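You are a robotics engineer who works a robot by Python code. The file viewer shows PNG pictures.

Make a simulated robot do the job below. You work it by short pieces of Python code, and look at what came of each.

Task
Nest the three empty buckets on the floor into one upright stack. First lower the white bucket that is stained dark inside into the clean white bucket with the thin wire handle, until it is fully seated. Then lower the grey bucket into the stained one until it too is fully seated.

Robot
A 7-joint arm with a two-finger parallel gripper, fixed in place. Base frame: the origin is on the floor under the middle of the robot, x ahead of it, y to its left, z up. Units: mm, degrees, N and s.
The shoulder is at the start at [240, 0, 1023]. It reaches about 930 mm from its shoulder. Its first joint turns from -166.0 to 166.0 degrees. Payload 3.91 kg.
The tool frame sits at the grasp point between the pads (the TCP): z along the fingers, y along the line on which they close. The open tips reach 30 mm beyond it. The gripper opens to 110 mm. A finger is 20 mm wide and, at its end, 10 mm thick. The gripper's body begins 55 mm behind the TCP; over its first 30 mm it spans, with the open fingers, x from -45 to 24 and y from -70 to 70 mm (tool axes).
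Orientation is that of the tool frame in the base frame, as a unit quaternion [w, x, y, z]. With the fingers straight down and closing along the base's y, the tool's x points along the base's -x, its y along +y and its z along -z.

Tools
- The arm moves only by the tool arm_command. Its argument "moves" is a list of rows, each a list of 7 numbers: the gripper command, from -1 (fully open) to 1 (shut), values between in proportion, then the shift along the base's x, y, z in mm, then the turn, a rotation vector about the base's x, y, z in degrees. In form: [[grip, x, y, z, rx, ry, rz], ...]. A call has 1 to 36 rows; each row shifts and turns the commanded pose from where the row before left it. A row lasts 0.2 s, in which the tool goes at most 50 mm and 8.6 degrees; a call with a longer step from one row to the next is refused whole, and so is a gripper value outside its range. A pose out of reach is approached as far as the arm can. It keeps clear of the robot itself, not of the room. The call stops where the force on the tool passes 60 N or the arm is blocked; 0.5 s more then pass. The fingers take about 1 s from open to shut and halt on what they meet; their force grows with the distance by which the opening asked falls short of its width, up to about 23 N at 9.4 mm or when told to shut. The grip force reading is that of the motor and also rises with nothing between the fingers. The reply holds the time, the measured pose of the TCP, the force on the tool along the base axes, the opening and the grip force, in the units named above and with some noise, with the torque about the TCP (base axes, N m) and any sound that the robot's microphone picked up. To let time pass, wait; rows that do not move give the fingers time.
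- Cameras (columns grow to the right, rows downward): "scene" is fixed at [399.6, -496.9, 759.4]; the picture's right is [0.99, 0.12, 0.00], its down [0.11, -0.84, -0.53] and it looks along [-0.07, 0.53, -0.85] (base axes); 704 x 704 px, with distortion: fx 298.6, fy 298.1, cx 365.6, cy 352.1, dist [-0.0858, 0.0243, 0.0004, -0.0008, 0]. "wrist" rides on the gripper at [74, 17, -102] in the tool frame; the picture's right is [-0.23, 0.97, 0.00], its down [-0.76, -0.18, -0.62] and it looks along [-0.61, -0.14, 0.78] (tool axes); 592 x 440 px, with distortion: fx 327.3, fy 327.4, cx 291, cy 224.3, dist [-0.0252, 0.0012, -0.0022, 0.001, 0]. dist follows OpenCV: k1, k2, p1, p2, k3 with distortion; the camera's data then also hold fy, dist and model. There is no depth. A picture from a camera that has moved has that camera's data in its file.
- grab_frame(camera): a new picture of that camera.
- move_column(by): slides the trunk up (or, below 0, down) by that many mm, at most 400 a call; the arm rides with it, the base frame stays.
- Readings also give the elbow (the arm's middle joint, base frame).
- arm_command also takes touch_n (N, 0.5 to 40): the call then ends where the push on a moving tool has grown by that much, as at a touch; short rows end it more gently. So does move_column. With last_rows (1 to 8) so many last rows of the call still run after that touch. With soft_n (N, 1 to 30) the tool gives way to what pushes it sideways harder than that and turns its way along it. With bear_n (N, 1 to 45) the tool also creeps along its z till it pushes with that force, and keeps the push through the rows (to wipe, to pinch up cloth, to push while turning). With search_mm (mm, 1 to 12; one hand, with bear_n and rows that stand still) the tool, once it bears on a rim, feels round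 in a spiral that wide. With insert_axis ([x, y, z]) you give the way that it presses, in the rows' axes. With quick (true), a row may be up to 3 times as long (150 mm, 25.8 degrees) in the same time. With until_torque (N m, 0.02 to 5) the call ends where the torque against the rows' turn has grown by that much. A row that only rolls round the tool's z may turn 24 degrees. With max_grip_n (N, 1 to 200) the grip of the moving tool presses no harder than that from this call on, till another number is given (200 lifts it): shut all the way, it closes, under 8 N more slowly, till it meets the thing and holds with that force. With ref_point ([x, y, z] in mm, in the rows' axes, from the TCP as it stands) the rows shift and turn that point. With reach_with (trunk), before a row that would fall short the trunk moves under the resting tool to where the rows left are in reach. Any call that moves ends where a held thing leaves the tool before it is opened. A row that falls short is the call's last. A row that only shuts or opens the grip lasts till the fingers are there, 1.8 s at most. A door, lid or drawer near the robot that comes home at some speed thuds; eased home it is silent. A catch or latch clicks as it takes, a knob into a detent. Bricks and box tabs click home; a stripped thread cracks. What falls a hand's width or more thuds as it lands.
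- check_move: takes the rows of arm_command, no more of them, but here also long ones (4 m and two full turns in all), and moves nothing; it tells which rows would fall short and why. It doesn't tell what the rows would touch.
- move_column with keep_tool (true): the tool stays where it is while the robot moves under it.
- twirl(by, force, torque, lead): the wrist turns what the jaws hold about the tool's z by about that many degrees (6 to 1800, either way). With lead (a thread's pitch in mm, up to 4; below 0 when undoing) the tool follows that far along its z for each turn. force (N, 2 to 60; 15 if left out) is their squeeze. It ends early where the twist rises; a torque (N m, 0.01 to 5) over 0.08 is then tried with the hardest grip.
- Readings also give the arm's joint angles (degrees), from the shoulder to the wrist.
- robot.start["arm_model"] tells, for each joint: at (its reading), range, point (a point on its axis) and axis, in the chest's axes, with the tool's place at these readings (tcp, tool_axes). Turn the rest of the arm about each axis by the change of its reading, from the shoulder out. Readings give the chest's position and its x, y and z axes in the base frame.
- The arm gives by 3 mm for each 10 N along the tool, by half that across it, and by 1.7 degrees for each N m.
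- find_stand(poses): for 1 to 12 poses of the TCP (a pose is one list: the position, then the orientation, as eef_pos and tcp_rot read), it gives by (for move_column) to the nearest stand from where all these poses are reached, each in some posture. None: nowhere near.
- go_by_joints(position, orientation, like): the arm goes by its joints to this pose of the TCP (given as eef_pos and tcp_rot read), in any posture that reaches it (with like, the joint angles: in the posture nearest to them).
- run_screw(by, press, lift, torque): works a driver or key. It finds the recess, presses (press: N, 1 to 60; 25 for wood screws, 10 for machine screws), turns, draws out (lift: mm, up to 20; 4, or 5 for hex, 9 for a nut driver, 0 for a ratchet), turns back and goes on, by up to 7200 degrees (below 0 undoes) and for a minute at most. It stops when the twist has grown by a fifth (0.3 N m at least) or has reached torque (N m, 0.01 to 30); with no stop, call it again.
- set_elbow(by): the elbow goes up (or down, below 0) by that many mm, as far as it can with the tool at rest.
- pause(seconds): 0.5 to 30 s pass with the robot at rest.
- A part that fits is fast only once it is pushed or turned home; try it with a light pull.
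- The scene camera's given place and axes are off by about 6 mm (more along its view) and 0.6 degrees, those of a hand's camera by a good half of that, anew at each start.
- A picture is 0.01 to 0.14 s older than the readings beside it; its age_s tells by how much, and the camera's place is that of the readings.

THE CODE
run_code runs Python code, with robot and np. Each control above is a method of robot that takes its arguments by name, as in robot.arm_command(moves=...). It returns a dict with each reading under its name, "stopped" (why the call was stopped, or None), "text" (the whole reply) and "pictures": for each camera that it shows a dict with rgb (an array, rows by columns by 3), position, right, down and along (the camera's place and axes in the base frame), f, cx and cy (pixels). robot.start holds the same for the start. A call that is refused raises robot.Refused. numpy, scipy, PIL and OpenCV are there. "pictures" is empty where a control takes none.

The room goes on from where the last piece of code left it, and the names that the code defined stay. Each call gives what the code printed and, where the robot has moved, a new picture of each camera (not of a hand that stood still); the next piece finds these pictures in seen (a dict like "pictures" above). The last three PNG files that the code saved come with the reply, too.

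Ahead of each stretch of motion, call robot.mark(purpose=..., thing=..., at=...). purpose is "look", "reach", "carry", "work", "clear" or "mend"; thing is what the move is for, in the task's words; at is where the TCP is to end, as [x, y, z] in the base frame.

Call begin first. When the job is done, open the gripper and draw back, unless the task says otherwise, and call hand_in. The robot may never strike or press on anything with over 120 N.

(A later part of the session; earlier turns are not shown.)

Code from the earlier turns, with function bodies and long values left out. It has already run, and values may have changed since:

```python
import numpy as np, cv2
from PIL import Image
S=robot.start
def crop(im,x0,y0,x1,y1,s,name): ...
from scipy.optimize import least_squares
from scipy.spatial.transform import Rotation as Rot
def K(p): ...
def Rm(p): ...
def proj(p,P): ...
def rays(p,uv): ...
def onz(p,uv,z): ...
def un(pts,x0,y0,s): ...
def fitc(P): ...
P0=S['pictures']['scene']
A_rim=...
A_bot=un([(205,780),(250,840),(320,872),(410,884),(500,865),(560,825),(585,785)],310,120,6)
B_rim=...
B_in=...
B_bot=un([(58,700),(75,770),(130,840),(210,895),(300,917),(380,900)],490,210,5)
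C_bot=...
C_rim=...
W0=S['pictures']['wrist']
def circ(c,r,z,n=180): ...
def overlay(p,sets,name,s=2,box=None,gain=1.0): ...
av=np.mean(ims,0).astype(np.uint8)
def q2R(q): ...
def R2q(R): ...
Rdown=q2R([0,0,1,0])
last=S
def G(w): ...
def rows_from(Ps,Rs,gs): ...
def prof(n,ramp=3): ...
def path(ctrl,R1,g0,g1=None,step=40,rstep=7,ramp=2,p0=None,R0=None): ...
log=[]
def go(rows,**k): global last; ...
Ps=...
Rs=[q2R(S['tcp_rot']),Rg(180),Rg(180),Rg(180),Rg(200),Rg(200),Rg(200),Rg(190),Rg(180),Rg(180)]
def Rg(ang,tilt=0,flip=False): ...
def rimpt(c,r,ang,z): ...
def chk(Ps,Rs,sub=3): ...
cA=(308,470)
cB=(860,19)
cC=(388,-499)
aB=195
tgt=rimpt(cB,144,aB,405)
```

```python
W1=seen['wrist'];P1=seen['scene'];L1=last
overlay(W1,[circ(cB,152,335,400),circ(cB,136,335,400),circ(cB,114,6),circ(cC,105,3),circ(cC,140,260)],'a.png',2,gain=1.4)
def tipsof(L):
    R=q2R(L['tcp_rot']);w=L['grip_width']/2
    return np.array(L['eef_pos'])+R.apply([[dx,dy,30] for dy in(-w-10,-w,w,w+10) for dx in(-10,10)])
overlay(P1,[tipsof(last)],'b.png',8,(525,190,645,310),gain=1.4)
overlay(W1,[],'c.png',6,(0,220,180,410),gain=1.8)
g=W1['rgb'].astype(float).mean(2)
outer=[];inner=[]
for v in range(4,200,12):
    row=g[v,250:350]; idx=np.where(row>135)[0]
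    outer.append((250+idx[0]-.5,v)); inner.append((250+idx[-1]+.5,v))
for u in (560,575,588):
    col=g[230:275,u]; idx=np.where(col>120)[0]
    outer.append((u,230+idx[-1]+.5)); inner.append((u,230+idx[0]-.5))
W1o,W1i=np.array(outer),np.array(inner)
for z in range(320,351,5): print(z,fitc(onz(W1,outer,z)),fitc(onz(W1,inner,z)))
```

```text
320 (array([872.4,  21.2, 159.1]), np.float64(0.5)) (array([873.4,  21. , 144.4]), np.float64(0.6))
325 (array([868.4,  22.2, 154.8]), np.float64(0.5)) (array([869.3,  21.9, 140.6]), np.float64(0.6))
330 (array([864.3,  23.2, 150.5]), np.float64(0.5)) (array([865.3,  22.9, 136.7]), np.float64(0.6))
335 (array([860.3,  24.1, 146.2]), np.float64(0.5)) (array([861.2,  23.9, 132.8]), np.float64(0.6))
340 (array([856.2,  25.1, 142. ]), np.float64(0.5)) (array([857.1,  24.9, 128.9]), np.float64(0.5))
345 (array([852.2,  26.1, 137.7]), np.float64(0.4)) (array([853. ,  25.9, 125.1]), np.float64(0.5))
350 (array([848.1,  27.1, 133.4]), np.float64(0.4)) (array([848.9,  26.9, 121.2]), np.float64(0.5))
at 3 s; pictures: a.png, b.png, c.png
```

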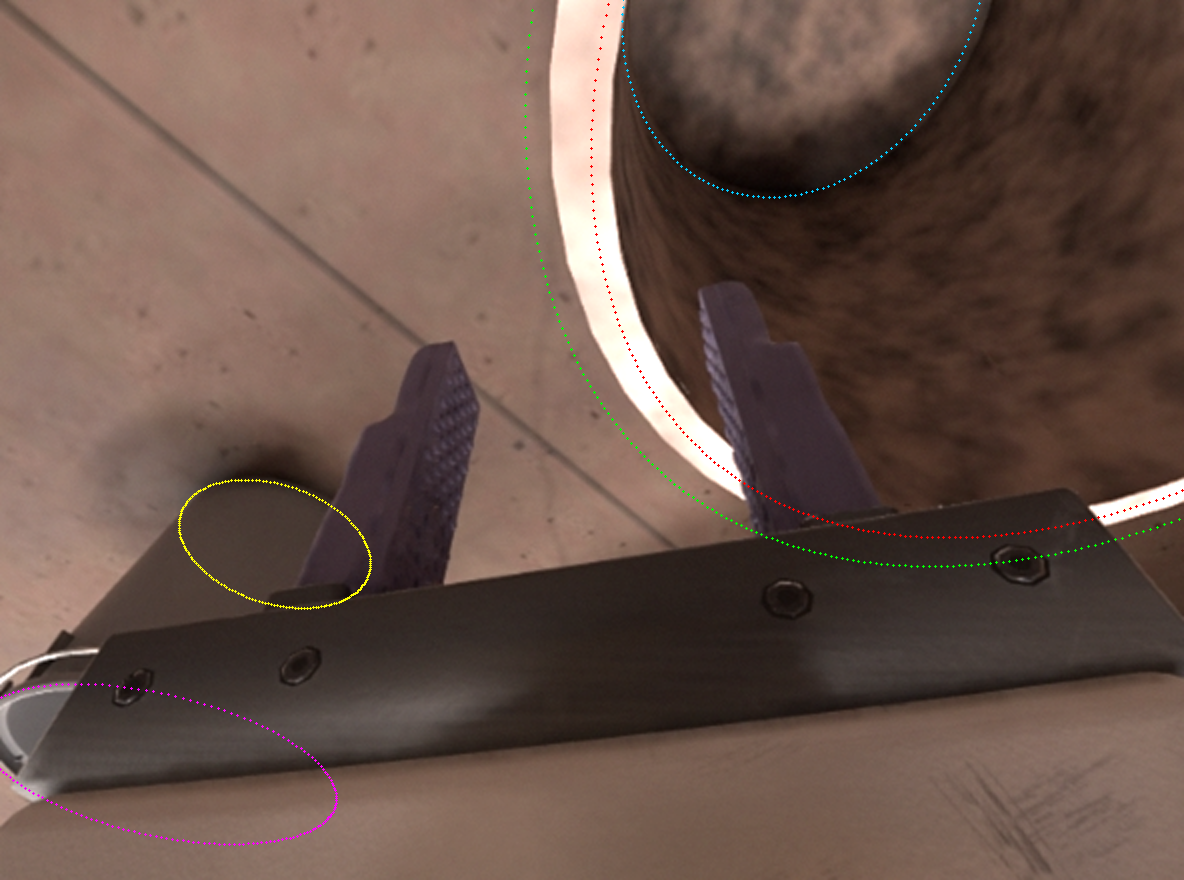

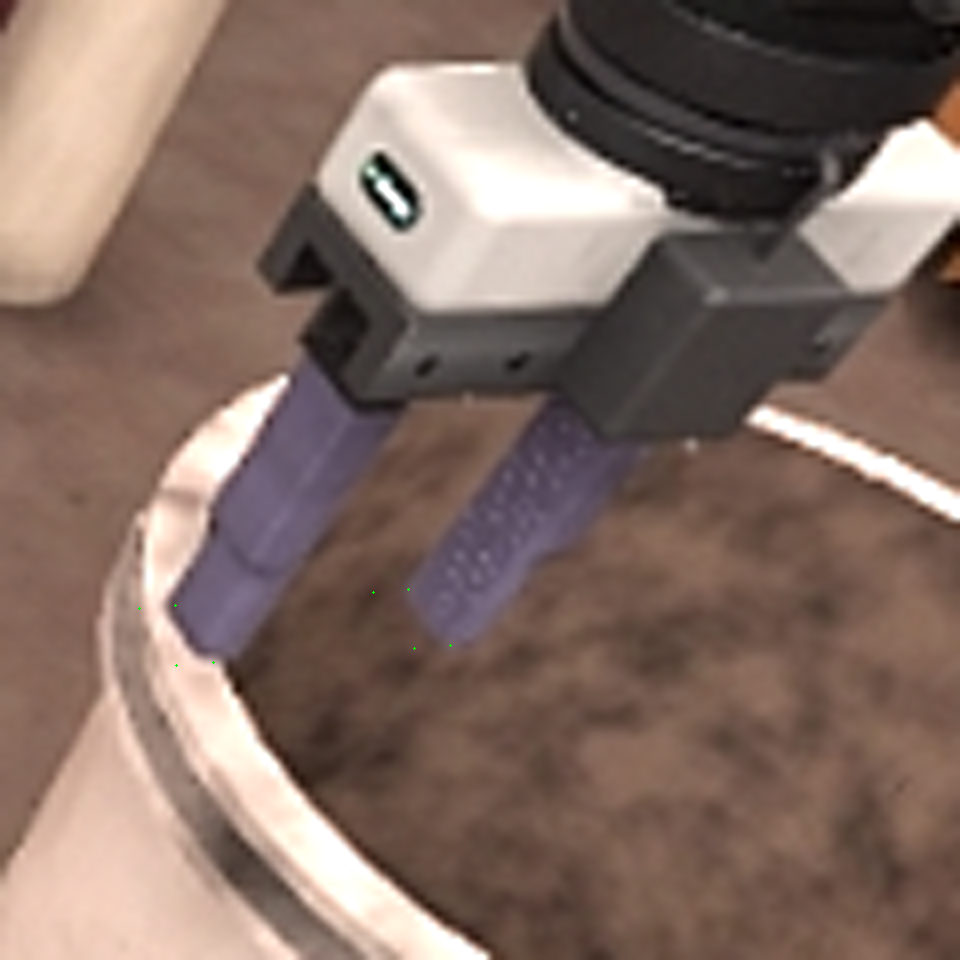

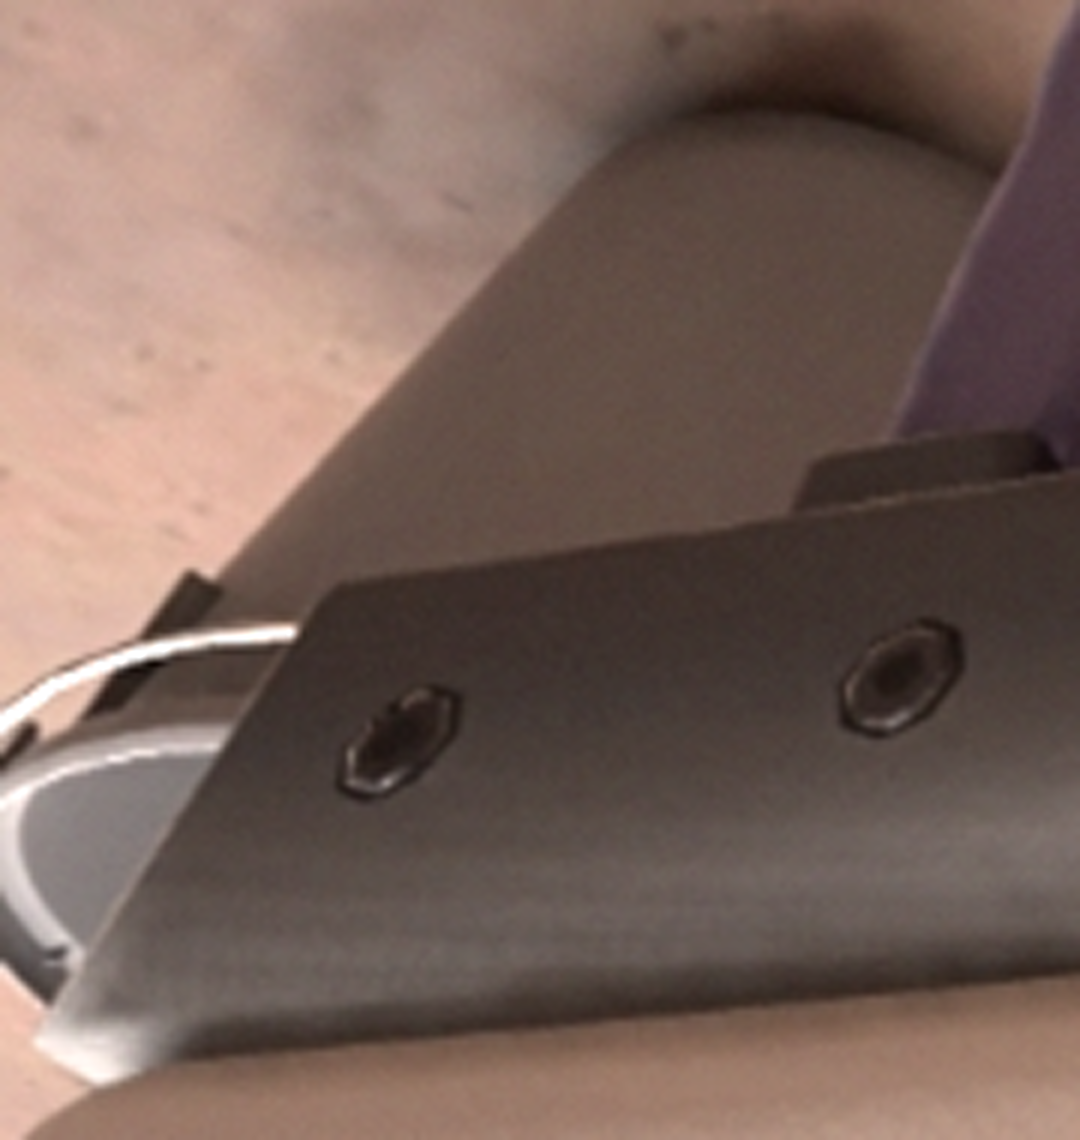

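```python
def corr(p,d):
    q=dict(p); M=Rm(p); q['position']=p['position']+np.array(d[:3])@M
    M2=Rot.from_rotvec(d[3:6],degrees=True).as_matrix()@M
    q['right'],q['down'],q['along']=M2; return q
def tool(L,v): return np.array(L['eef_pos'])+q2R(L['tcp_rot']).apply(v)
def cres(p,uv,c,r,z):
    X=onz(p,uv,z); d=X[:,:2]-c; n=np.linalg.norm(d,axis=1); e=d/n[:,None]
    Y=np.c_[c+e*r,np.full(len(X),z)]; T=np.c_[-e[:,1],e[:,0],0*n]
    a=proj(p,Y); t=proj(p,Y+T)-a; t/=np.linalg.norm(t,axis=1)[:,None]
    w=np.array(uv)-a; return w[:,0]*t[:,1]-w[:,1]*t[:,0]
W0_Bbot=un([(628,425),(650,392),(700,360),(755,351),(805,361),(835,385)],0,0,2)
W0_Cbot=un([(48,5),(80,50),(100,105),(105,150),(95,195)],0,0,2)
W1_Cbot=un([(640,135),(700,113),(770,107),(850,118),(930,143),(995,175)],0,220,6)
W1_Crim=un([(2,803),(60,762),(130,735),(200,724),(240,724)],0,220,6)
crop(P1['rgb'],320,135,440,275,8,'a.png')
def res(x):
    ds,dw=x[:6],x[6:12]; cb=x[12:14];Hb,Ro,Ri,rb=x[14:18]; cc=x[18:20];Hc,Rc,rc=x[20:23]; fw=x[23]
    p=corr(P0,ds);w0=corr(W0,dw);w1=corr(W1,dw)
    o=[ds[:3]/[4,4,6],ds[3:]/.45,dw[:3]/2.5,dw[3:]/.28,[(fw-9.5)/1]]
    o+=[cres(p,B_rim,cb,Ro+1,Hb-1)/1,cres(p,B_in,cb,Ri,Hb)/.8,cres(p,B_bot,cb,rb,3)/.7,cres(w1,W1o,cb,Ro,Hb)/1.5,cres(w1,W1i,cb,Ri,Hb)/1.5,cres(w0,W0_Bbot,cb,rb,3)/1.]
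    o+=[cres(p,C_bot,cc,rc-3,6)/1,cres(p,C_rim,cc,Rc,Hc)/1,cres(w0,W0_Cbot,cc,rc,2)/1.5,cres(w1,W1_Cbot,cc,rc,2),cres(w1,W1_Crim,cc,Rc,Hc)]
    o+=[(proj(p,[tool(S,[0,-63,29]),tool(L1,[0,-36,29]),tool(L1,[0,27.5,30])])-np.r_[un([(418,1021)],390,140,7),un([(185,632),(425,623)],525,190,8)]).ravel()/.7]
    o+=[(proj(w0,tool(S,[[fw,-55,30],[-fw,-55,30],[fw,55,30],[-fw,55,30]]))-un([(344,365),(377,428),(828,263),(829,342)],0,0,2)).ravel()/2]
    o+=[(proj(w1,tool(L1,[[fw,-27.5,30],[-fw,-27.5,30],[fw,27.5,30]]))-un([(454,342),(480,405),(698,292)],0,0,2)).ravel()/2]
    return np.concatenate(o)
f=least_squares(res,np.r_[np.zeros(12),862,22,333,149,135,117,388,-499,260,140,105,9.5])
X=f.x; print(X.round(2),np.sqrt(np.mean(f.fun**2))); print(np.sqrt(np.diag(np.linalg.inv(f.jac.T@f.jac))).round(2)); print(f.fun[-20:].round(1))
ds,dw=X[:6],X[6:12]; PS=corr(P0,ds)
print('A bot',fitc(onz(PS,A_bot,3)))
for z in range(290,316,5): print(z,fitc(onz(PS,A_rim,z)))
cB=X[12:14]
q=dict(PS);q['rgb']=av
overlay(q,[circ(cB,X[15],X[14]),circ(cB,X[15],X[14]-25),circ(cB,X[16],X[14]),circ(cB,X[17],3),circ(cB,126,150),circ(cB,134,280)],'b.png',5,(490,210,704,410))
```

```text
[ 1.8000e+00 -1.6300e+00  8.4300e+00  2.7000e-01  8.0000e-02  5.9000e-01
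  7.0000e-02 -1.5300e+00 -7.2000e-01  3.5000e-01 -7.0000e-02 -1.5000e-01
  8.6465e+02  2.3460e+01  3.3196e+02  1.5022e+02  1.3568e+02  1.1726e+02
  3.9647e+02 -4.9613e+02  2.5992e+02  1.3898e+02  1.0428e+02  9.3200e+00] 0.5362098617354072
[1.8  1.68 1.94 0.14 0.16 0.16 0.52 0.49 0.9  0.1  0.12 0.18 0.71 0.86
 0.8  0.65 0.6  1.   1.53 1.64 1.19 0.64 0.67 0.37]
[-1.3 -1.   1.1  0.1 -0.2 -0.3  0.1  0.1  0.1 -0.2 -0.9 -0.3 -1.1 -1.
  0.9 -0.1  1.   0.5  0.1 -0.6]
A bot (array([313.3, 458.8, 124.2]), np.float64(0.6))
290 (array([312.3, 474.8, 153.7]), np.float64(4.2))
295 (array([313.3, 464.4, 152.1]), np.float64(4.1))
300 (array([314.3, 454. , 150.4]), np.float64(4.1))
305 (array([315.2, 443.6, 148.8]), np.float64(4.0))
310 (array([316.2, 433.1, 147.1]), np.float64(4.0))
315 (array([317.1, 422.7, 145.4]), np.float64(3.9))
at 3 s; pictures: a.png, b.png
```

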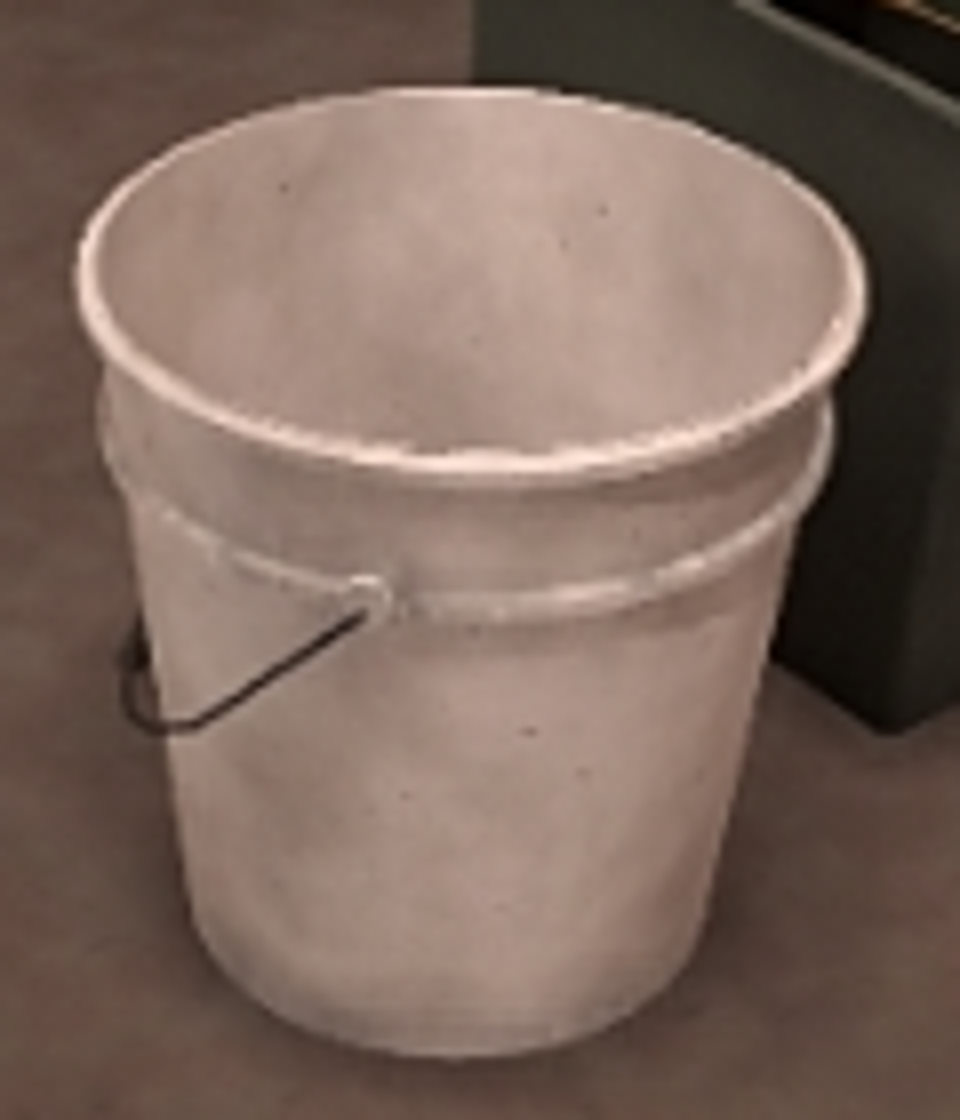

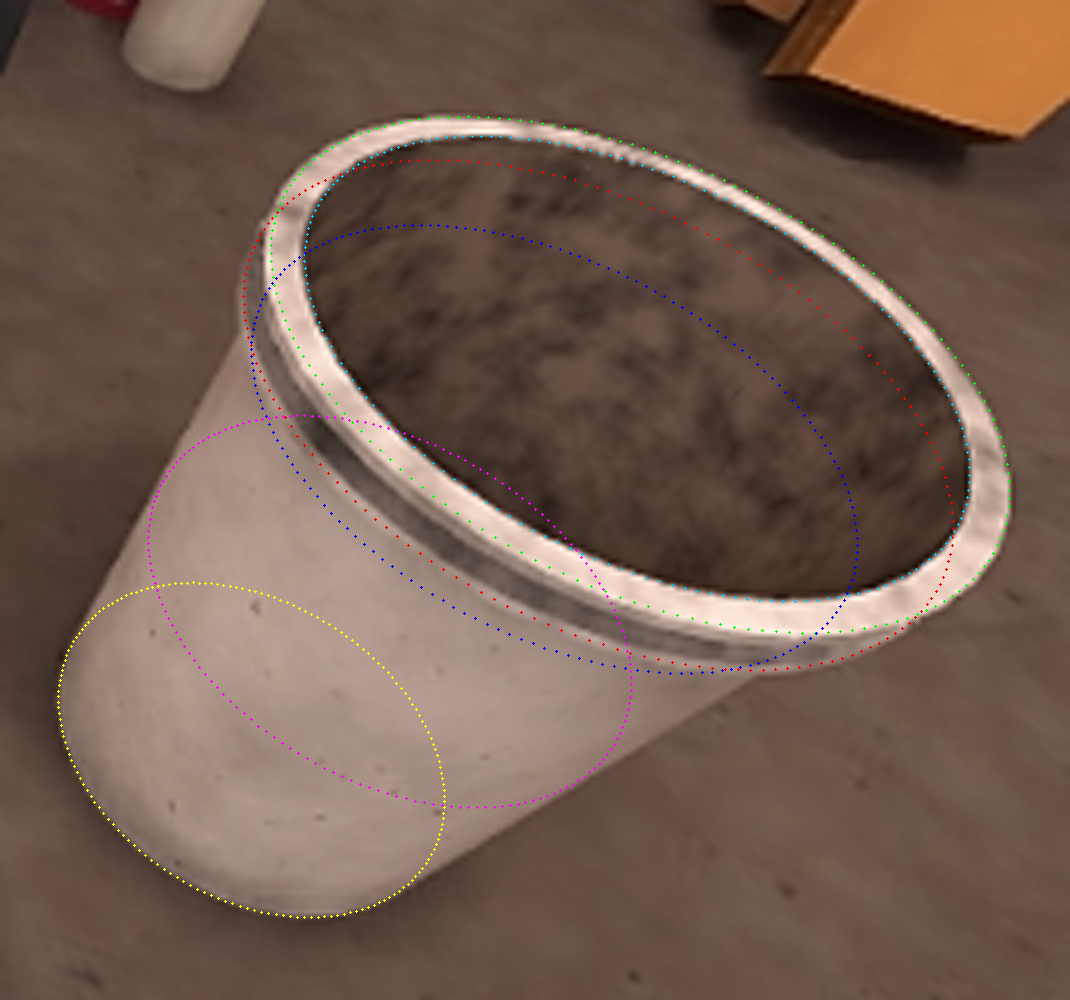

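```python
cA=np.array([313.5,458.]); cC=X[18:20].copy()
tgt=rimpt(cB,141.7,aB,327)
robot.mark(purpose='reach',thing='white bucket stained dark inside',at=list(map(float,tgt)))
r=go(path([tgt],Rg(aB),G(56),step=22)+[[G(56),0,0,0,0,0,0],[1,0,0,0,0,0,0],[1,0,0,0,0,0,0],[1,0,0,0,0,0,0]])
LgB=last
WgB=robot.grab_frame(camera='wrist')['pictures']['wrist']; Image.fromarray(WgB['rgb']).save('a.png')
if last['stopped'] is None and 8<last['grip_width']<24:
    robot.mark(purpose='carry',thing='white bucket stained dark inside',at=list(map(float,rimpt(cA,141.7,275,331))))
    r=go([[1,0,0,dz,0,0,0] for dz in(3,6,9,10,10,8,4)]+[[1,0,0,0,0,0,0]]*2)
```

```text
t: 6.1
eef_pos: [724.6, -14.8, 326.9]
tcp_rot: [0.003, 0.614, 0.789, 0.004]
ft_force: [2.6, 0.0, 1.1]
mean force: [1.17, 0.26, 0.07]
torque: [0.03, -0.15, -0.33]
grip_width: 16.9
finger_force: 22.7
joint angles: [28.7, 26.6, -52.8, 46.9, 23.1, -64.8, 86.7]
elbow: [411.6, -61.9, 709.6]
joints allow a turn about the tool's z of: [90.0, -270.0]
trunk travel left (down, up): [-538.0, 144.0]
chest position: [139.8, -1.3, 1024.3]
chest axes: [[1.0, 0.0, 0.0001], [0.0, 1.0, 0.0], [-0.0001, 0.0, 1.0]]
t: 8.2
eef_pos: [722.5, -14.4, 377.6]
tcp_rot: [-0.002, 0.609, 0.793, -0.001]
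ft_force: [0.0, 0.4, -7.3]
mean force: [0.19, 0.04, -7.26]
torque: [-0.22, 0.69, 0.02]
grip_width: 20.5
finger_force: 23.4
joint angles: [36.7, 23.4, -55.6, 61.8, 19.8, -76.5, 86.8]
elbow: [385.9, -73.2, 700.9]
joints allow a turn about the tool's z of: [90.0, -280.0]
trunk travel left (down, up): [-538.0, 144.0]
chest position: [140.4, -1.3, 1024.0]
chest axes: [[1.0, 0.0, -0.0006], [0.0, 1.0, 0.0], [0.0006, 0.0, 1.0]]
at 8 s; pictures: scene, wrist, a.png
```

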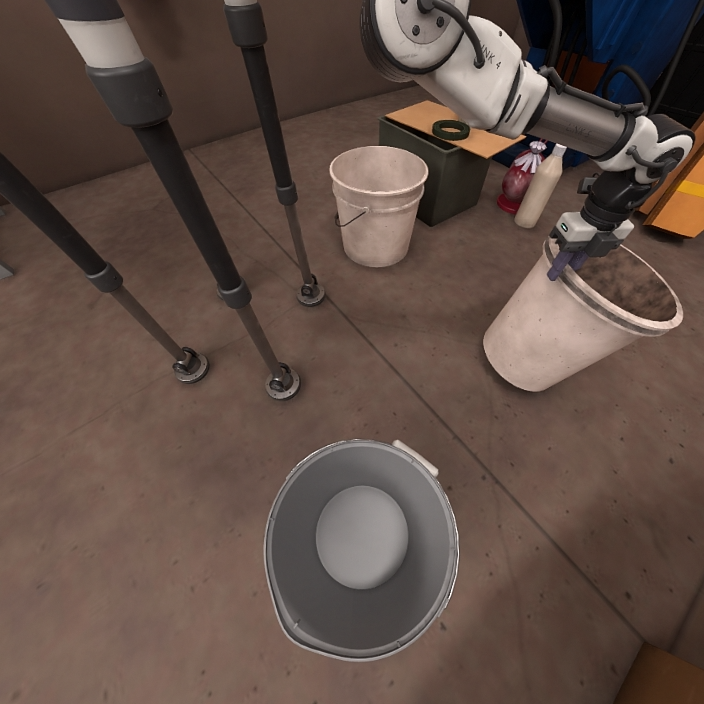

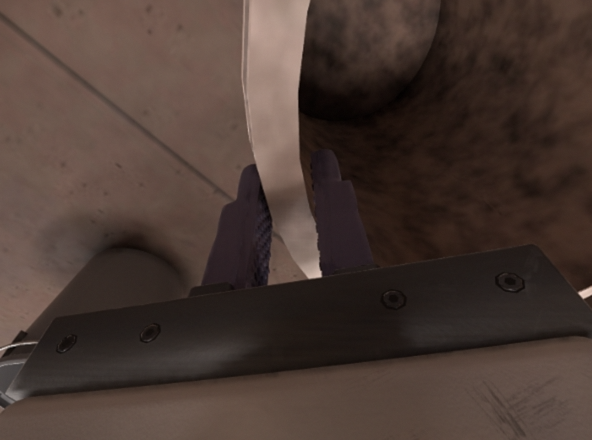

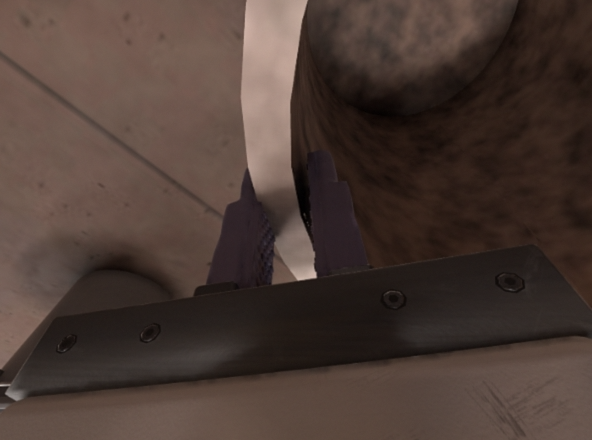

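```python
from scipy.ndimage import map_coordinates, gaussian_filter
MB=dict(H=332,Ro=150.2,Ri=135.7,rb=117.3,k=0.066)
def frame(a):
    a=a/np.linalg.norm(a); e1=np.cross([0,1,0],a); e1/=np.linalg.norm(e1); return e1,np.cross(a,e1),a
def ring(x,r,depth,n=120,ang=None):
    e1,e2,a=frame(np.array([x[3],x[4],1.])); t=np.linspace(0,2*np.pi,n,endpoint=False) if ang is None else ang
    return x[:3]-a*depth+r*(np.cos(t)[:,None]*e1+np.sin(t)[:,None]*e2)
def rres(p,uv,x,r,depth):
    e1,e2,a=frame(np.array([x[3],x[4],1.])); c=x[:3]-a*depth
    d=rays(p,uv); t=((c-p['position'])@a)/(d@a); Xp=p['position']+d*t[:,None]
    e=Xp-c; e/=np.linalg.norm(e,axis=1)[:,None]; Y=c+e*r; T=np.cross(a,e)
    A=proj(p,Y); tt=proj(p,Y+T)-A; tt/=np.linalg.norm(tt,axis=1)[:,None]
    w=np.array(uv)-A; return w[:,0]*tt[:,1]-w[:,1]*tt[:,0]
def wmask(uv):
    u,v=uv.T
    return (u>4)&(u<587)&(v>4)&(v<315-0.155*u)&~((u>190)&(u<385)&(v>135))
def edges(p,x,r,depth,sign,rng,mask,n=150,vis=None,thr=4):
    g=gaussian_filter(p['rgb'].astype(float).mean(2),.7)
    P=ring(x,r,depth,n);Po=ring(x,r+1,depth,n); Q=(P-p['position'])@Rm(p).T
    ok=(Q[:,2]>10)&(np.hypot(Q[:,0],Q[:,1])<1.7*Q[:,2])
    if vis is not None:
        v=p['position']-P; v/=np.linalg.norm(v,axis=1)[:,None]; ok&=vis*((Po-P)*v).sum(1)>.12
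    A=proj(p,P);Ao=proj(p,Po); T=np.roll(A,-1,0)-np.roll(A,1,0); N=np.c_[T[:,1],-T[:,0]]; N/=np.linalg.norm(N,axis=1)[:,None]
    N*=np.sign(((Ao-A)*N).sum(1))[:,None]; ok&=mask(A); out=[]
    s=np.arange(-rng,rng+.01,.25)
    for a,nn in zip(A[ok],N[ok]):
        L=a+s[:,None]*nn; d=np.gradient(map_coordinates(g,[L[:,1],L[:,0]],order=1,mode='nearest'),.25)*sign
        d=gaussian_filter(d,2); i=d.argmax()
        if d[i]>thr and 0<i<len(s)-1: out.append(L[i])
    return np.array(out).reshape(-1,2)
def track(x,specs,rngs=(10,5,3)):
    x=np.array(x,float)
    for rng in rngs:
        E=[(p,edges(p,x,r,d,sg,rng*sc_,m,n,vis),r,d,sc_) for p,r,d,sg,m,n,vis,sc_ in specs]
        f=least_squares(lambda y:np.concatenate([rres(p,uv,y,r,d)/sc_ for p,uv,r,d,sc_ in E if len(uv)]),x,loss='cauchy',f_scale=.8,x_scale=[1,1,1,.005,.005]); x=f.x
    print('n',[len(e[1]) for e in E],'med',np.median(np.abs(f.fun)).round(2)); return x
def smask(L):
    c=proj(PS,[tool(L,[0,0,z]) for z in(25,0,-30,-60,-100,-150)]); rr=[12,14,16,38,40,40]
    return lambda uv:np.all([np.linalg.norm(uv-a,axis=1)>b for a,b in zip(c,rr)],0)&(uv>4).all(1)&(uv<699).all(1)
def cams():
    return corr(seen['scene'],ds),corr(seen['wrist'],dw)
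def report(x,M,L):
    a=np.array([x[3],x[4],1.]);a/=np.linalg.norm(a); R=q2R(L['tcp_rot'])
    ct=R.inv().apply(x[:3]-L['eef_pos']); at=R.inv().apply(a)
    print('rim c',x[:3].round(1),'base c',(x[:3]-a*M['H']).round(1),'tilt',np.degrees(np.arccos(a[2])).round(1),'lowest',ring(x,M['rb'],M['H'])[:,2].min().round(1))
    print('in tool',ct.round(1),at.round(3),np.degrees(np.arcsin(at[:2])).round(1)); return ct,at
def fitB(x0,base=True,rngs=(10,5,3)):
    p,w=cams(); m=smask(last)
    sp=[(p,135.7,0,1,m,150,None,1),(w,135.7,0,1,wmask,400,None,2)]
    if base: sp.append((p,117.3,329,-1,m,100,1,1))
    x=track(x0,sp,rngs)
    sets=[ring(x,150.2,0,300),ring(x,135.7,0,300),ring(x,117.3,329),ring(x,150.2,26,300),circ(cA,149,299),circ(cA,124,3)]
    overlay(w,sets,'a.png',2,gain=1.4); c=proj(p,np.vstack(sets[:3])); b=np.clip(np.r_[c.min(0)-25,c.max(0)+45],0,704).astype(int)
    overlay(p,sets,'b.png',4,tuple(b)); return x
t=np.tan(np.radians(12))
xB=fitB([858,22,352,t*.966,t*.259]); ctB,atB=report(xB,MB,last)
```

```text
n [84, 17, 40] med 0.13
rim c [857.1  28.  349.2] base c [788.    6.7  25.2] tilt 12.6 lowest -0.4
in tool [  6.2 141.1  27.9] [ 0.01   0.214 -0.977] [ 0.6 12.3]
at 8 s; pictures: a.png, b.png
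```

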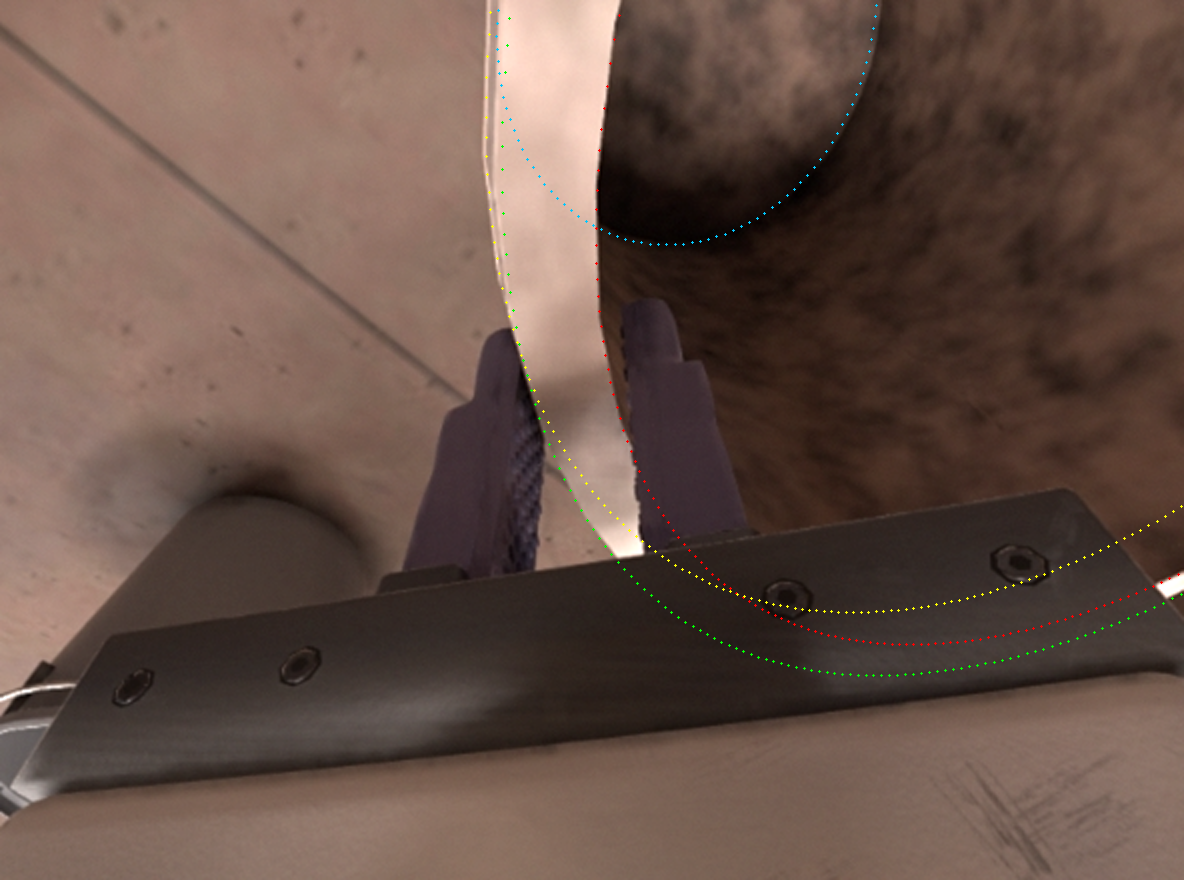

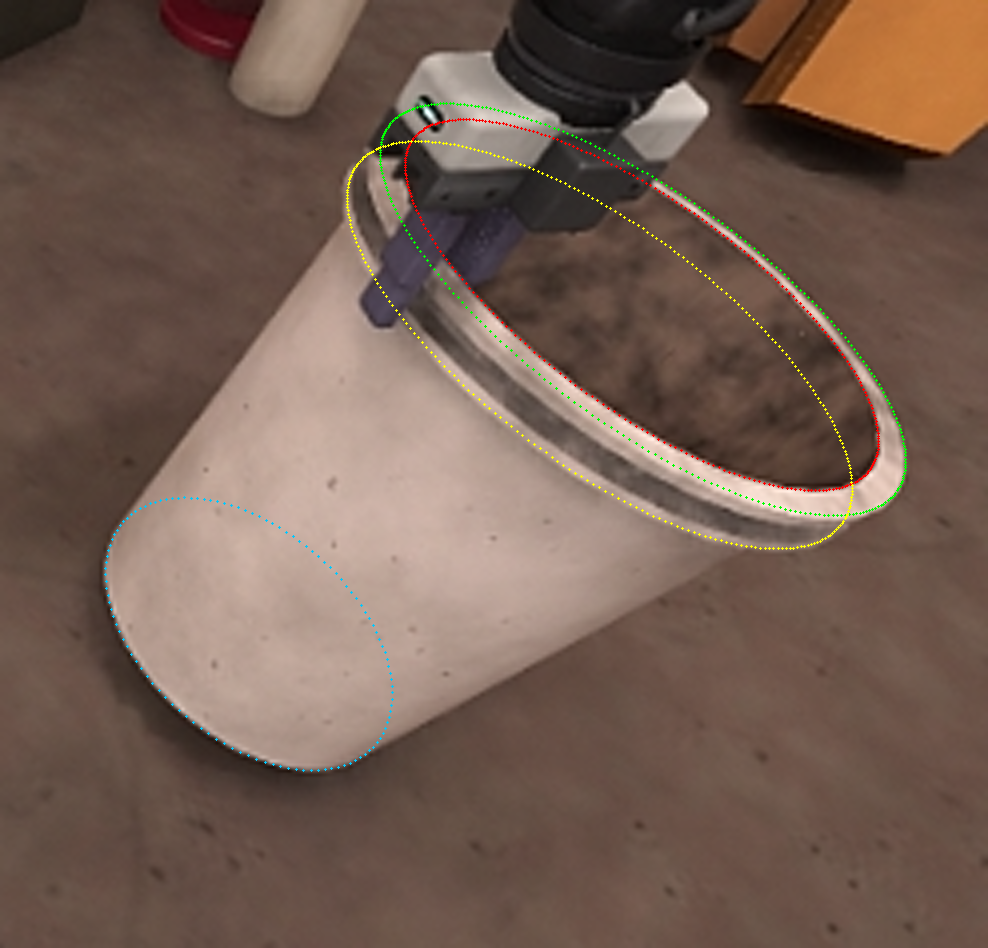

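```python
r=go([[1,0,0,dz,0,0,0] for dz in(4,9,14,16,14,9,4)]+[[1,0,0,0,0,0,0]]*2)
def predict(ct,at,L):
    R=q2R(L['tcp_rot']); a=R.apply(at); return np.r_[np.array(L['eef_pos'])+R.apply(ct),a[:2]/a[2]]
xB=fitB(predict(ctB,atB,last),rngs=(12,6,3)); ctB,atB=report(xB,MB,last)
```

```text
t: 10.0
eef_pos: [725.0, -13.3, 447.4]
tcp_rot: [0.001, 0.609, 0.793, -0.001]
ft_force: [-0.4, -0.6, -8.2]
mean force: [0.06, 0.35, -8.44]
torque: [-0.19, 0.64, 0.0]
grip_width: 24.7
finger_force: 23.1
joint angles: [43.0, 22.0, -58.3, 76.2, 18.5, -88.2, 87.8]
elbow: [371.8, -80.8, 696.4]
joints allow a turn about the tool's z of: [90.0, -290.0]
trunk travel left (down, up): [-538.0, 144.0]
chest position: [140.4, -1.3, 1024.8]
chest axes: [[1.0, 0.0, -0.0007], [0.0, 1.0, 0.0], [0.0007, 0.0, 1.0]]
n [19, 0, 10] med 1.13
rim c [837.9  16.4 436.7] base c [771.9 -20.9 113.4] tilt 13.2 lowest 86.7
in tool [ -0.4 116.7  10.7] [ 0.055  0.221 -0.974] [ 3.1 12.7]
at 10 s; pictures: scene, wrist, a.png, b.png
```

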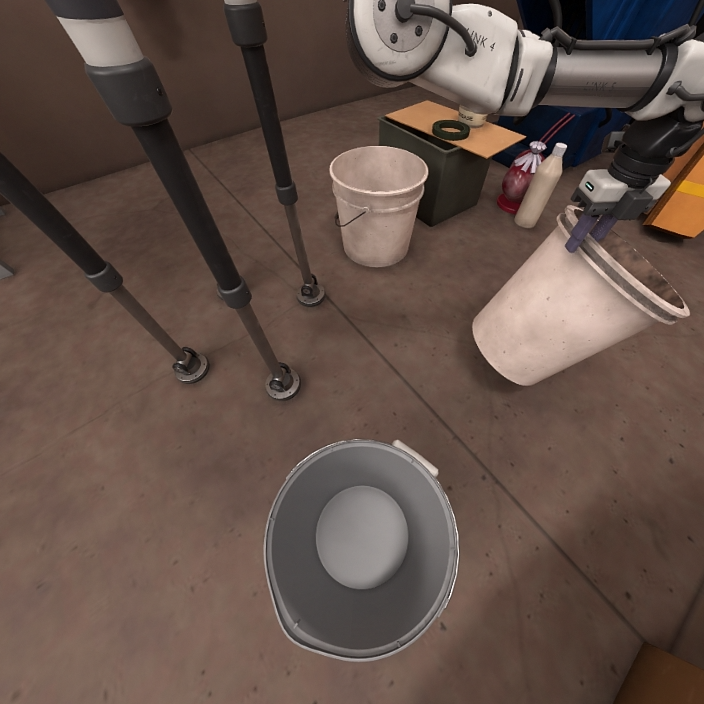

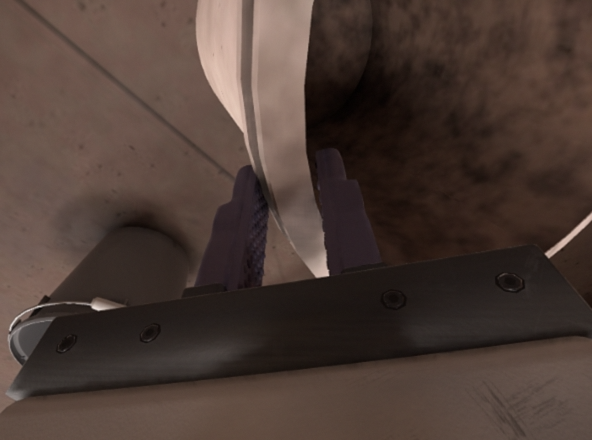

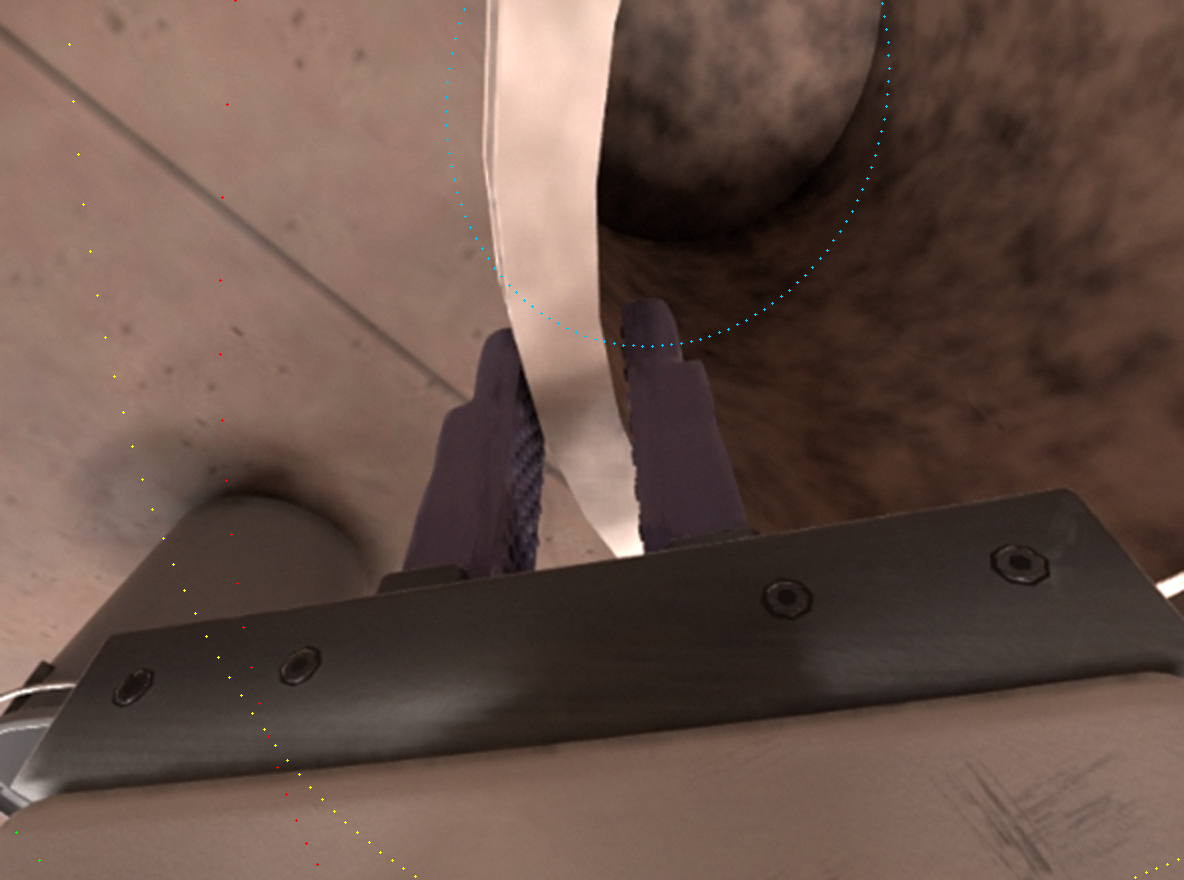

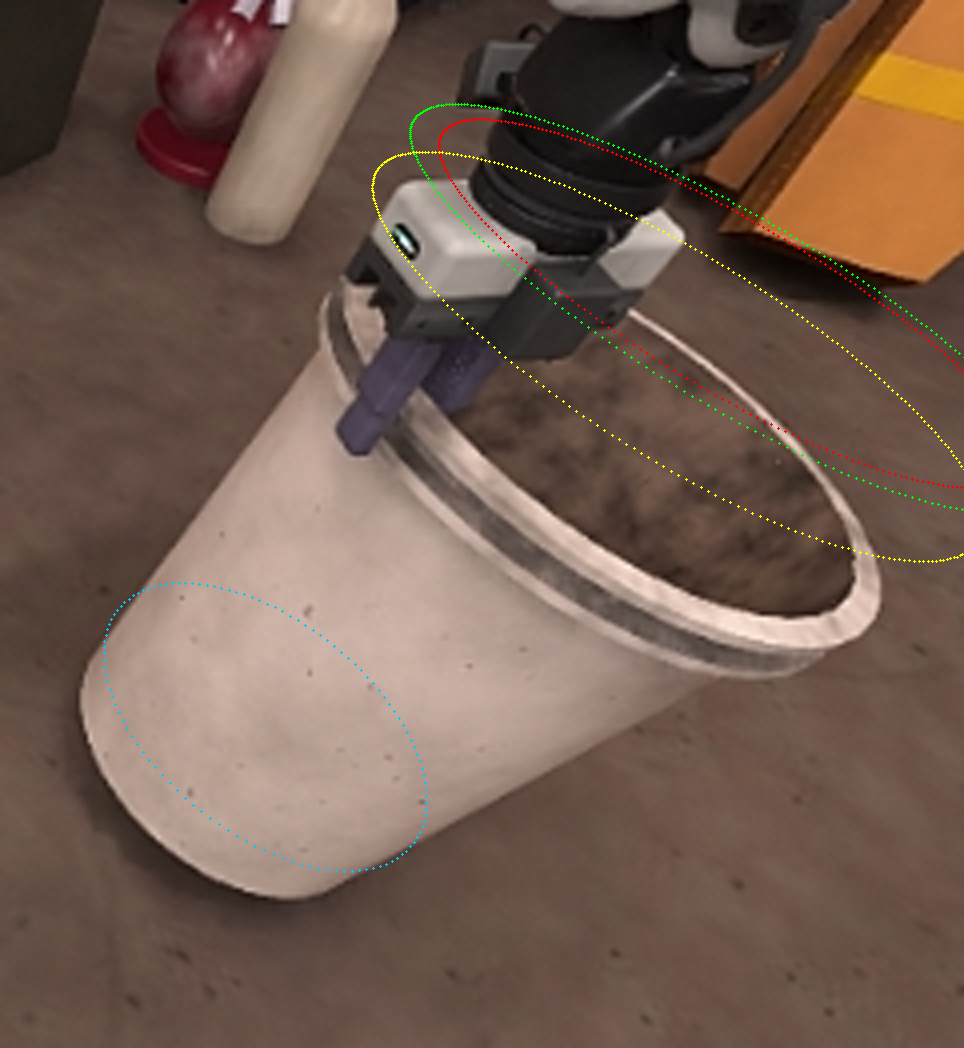

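```python
def cams():
    a=robot.grab_frame(camera='scene'); b=robot.grab_frame(camera='wrist')
    return corr(a['pictures']['scene'],ds),corr(b['pictures']['wrist'],dw)
def guessB(th,zc=22):
    s,c=np.sin(np.radians(th)),np.cos(np.radians(th)); at=np.array([0,s,-c]); er=np.array([0,c,s])
    return np.array([5,-last['grip_width']/2,zc])+at*27+er*150.2,at
xB=fitB(predict(*guessB(22),last),rngs=(10,5,3)); ctB,atB=report(xB,MB,last)
print(robot.grab_frame(camera='scene')['text'])
```

```text
n [87, 23, 41] med 0.25
rim c [852.   28.4 388. ] base c [723.  -14.1  85. ] tilt 24.1 lowest 37.0
in tool [  7.7 133.4  59.4] [ 0.021  0.408 -0.913] [ 1.2 24.1]
taken
at 10 s; pictures: a.png, b.png
```

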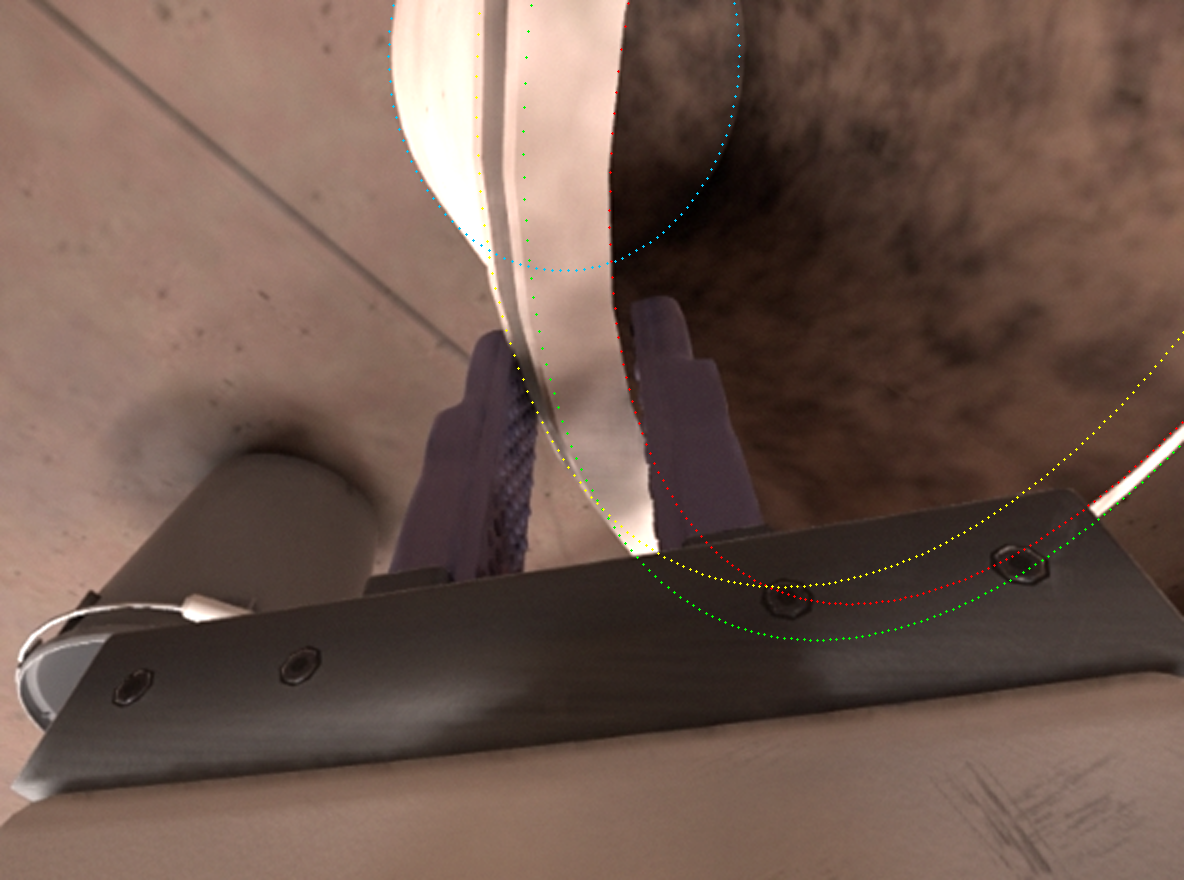

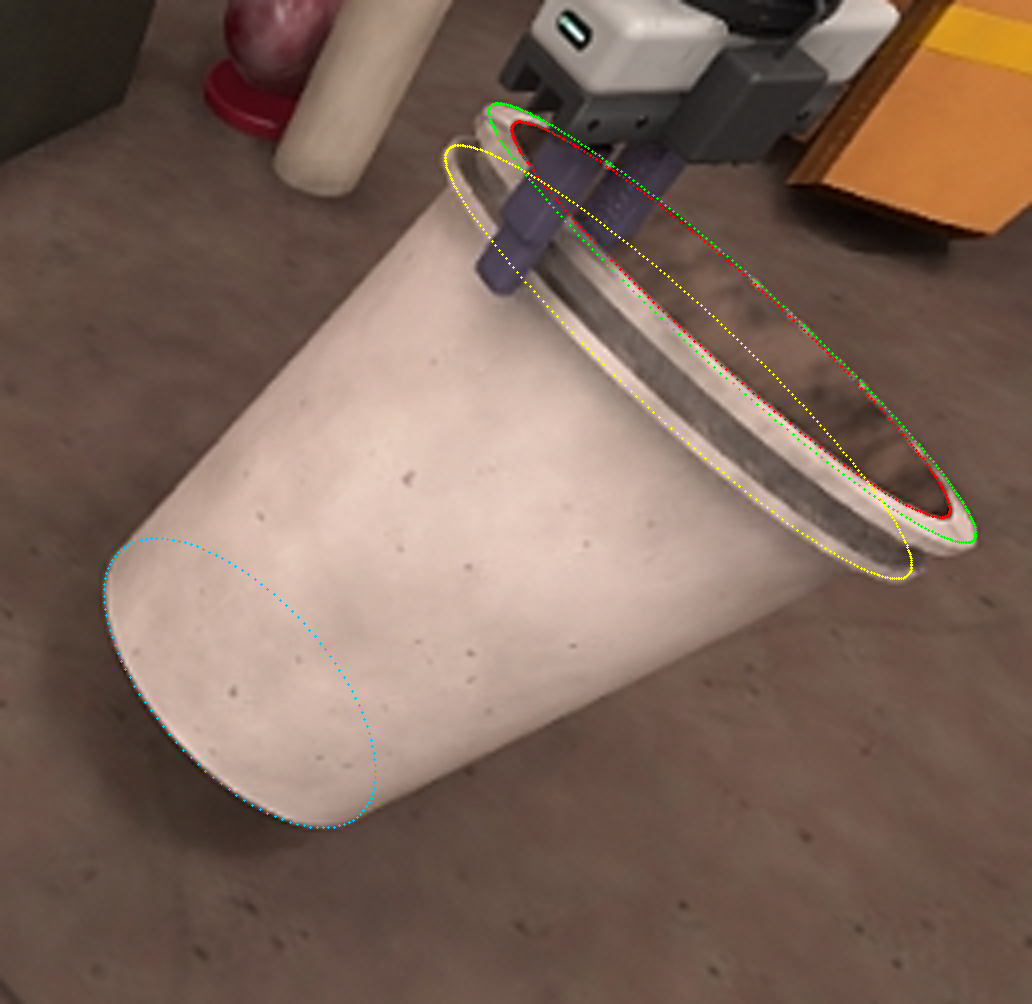

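```python
p0=np.array(last['eef_pos']);R0=q2R(last['tcp_rot'])
a=np.array([xB[3],xB[4],1.]);a/=np.linalg.norm(a)
rg=ring(xB,116,332,360);E=rg[rg[:,2].argmin()]
Ct=np.array([0,12,4.]);C0=p0+R0.apply(Ct)
ax=np.cross(a,[0,0,1]);th=np.degrees(np.arcsin(np.linalg.norm(ax)));ax/=np.linalg.norm(ax)
R1=Rg(aB,17.6);rv=(R1*R0.inv()).as_rotvec(degrees=True)
Ps=[p0];Rs=[R0]
for s in(.15,.45,.78): Ps.append(p0-[0,0,E[2]*s]);Rs.append(R0)
for s in prof(10,2):
    C=E-[0,0,E[2]]+Rot.from_rotvec(ax*th*s,degrees=True).apply(C0-E); R=Rot.from_rotvec(rv*s,degrees=True)*R0
    Ps.append(C-R.apply(Ct));Rs.append(R)
cpred=E-[0,0,E[2]]+Rot.from_rotvec(ax*th,degrees=True).apply(xB[:3]-E)
rows=rows_from(Ps,Rs,[1]*len(Ps)); print(np.round(rows,1),Ps[-1],cpred)
t=robot.check_move(moves=rows)['text'];print(t)
if t.startswith('every'):
    robot.mark(purpose='mend',thing='white bucket stained dark inside',at=list(map(float,Ps[-1])))
    go(rows)
    xB=fitB(np.r_[cpred,0,0],rngs=(8,5,3)); ctB,atB=report(xB,MB,last)
```

```text
[[  1.    0.    0.   -5.6   0.    0.    0. ]
 [  1.    0.    0.  -11.3   0.    0.    0. ]
 [  1.    0.    0.  -12.4   0.    0.    0. ]
 [  1.    0.    0.   -8.3   0.    0.    0. ]
 [  1.   -6.8  -2.2  -1.8   0.2  -0.7   0. ]
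 [  1.  -13.5  -4.4  -4.    0.4  -1.4   0. ]
 [  1.  -20.   -6.6  -7.    0.6  -2.1   0. ]
 [  1.  -19.6  -6.5  -8.1   0.6  -2.1   0. ]
 [  1.  -19.2  -6.3  -9.1   0.6  -2.1   0. ]
 [  1.  -18.7  -6.2 -10.2   0.6  -2.1   0. ]
 [  1.  -18.2  -6.  -11.2   0.6  -2.1   0. ]
 [  1.  -17.6  -5.8 -12.2   0.6  -2.1   0. ]
 [  1.  -11.4  -3.8  -8.7   0.4  -1.4   0. ]
 [  1.   -5.6  -1.8  -4.5   0.2  -0.7   0. ]] [574.34729019 -62.93816151 333.01204382] [713.3489274  -17.24470811 332.        ]
every row is in reach
t: 13.2
eef_pos: [572.9, -63.9, 332.8]
tcp_rot: [0.097, 0.598, 0.785, 0.129]
ft_force: [-2.1, -1.8, -0.5]
torque: [0.09, 0.34, -0.01]
grip_width: 22.9
finger_force: 22.8
joint angles: [66.4, -18.2, -33.2, 86.8, 5.2, -59.7, 37.0]
elbow: [226.0, 85.1, 674.7]
joints allow a turn about the tool's z of: [220.0, -230.0]
trunk travel left (down, up): [-538.0, 144.0]
chest position: [139.8, -0.3, 1023.8]
chest axes: [[1.0, 0.0, 0.0], [0.0, 1.0, 0.0], [0.0, 0.0, 1.0]]
n [104, 17, 37] med 0.25
rim c [710.6 -19.3 334. ] base c [711.2 -21.    2. ] tilt 0.3 lowest 1.4
in tool [  6.4 137.5  44.9] [ 0.007  0.318 -0.948] [ 0.4 18.6]
at 13 s; pictures: scene, wrist, a.png, b.png
```

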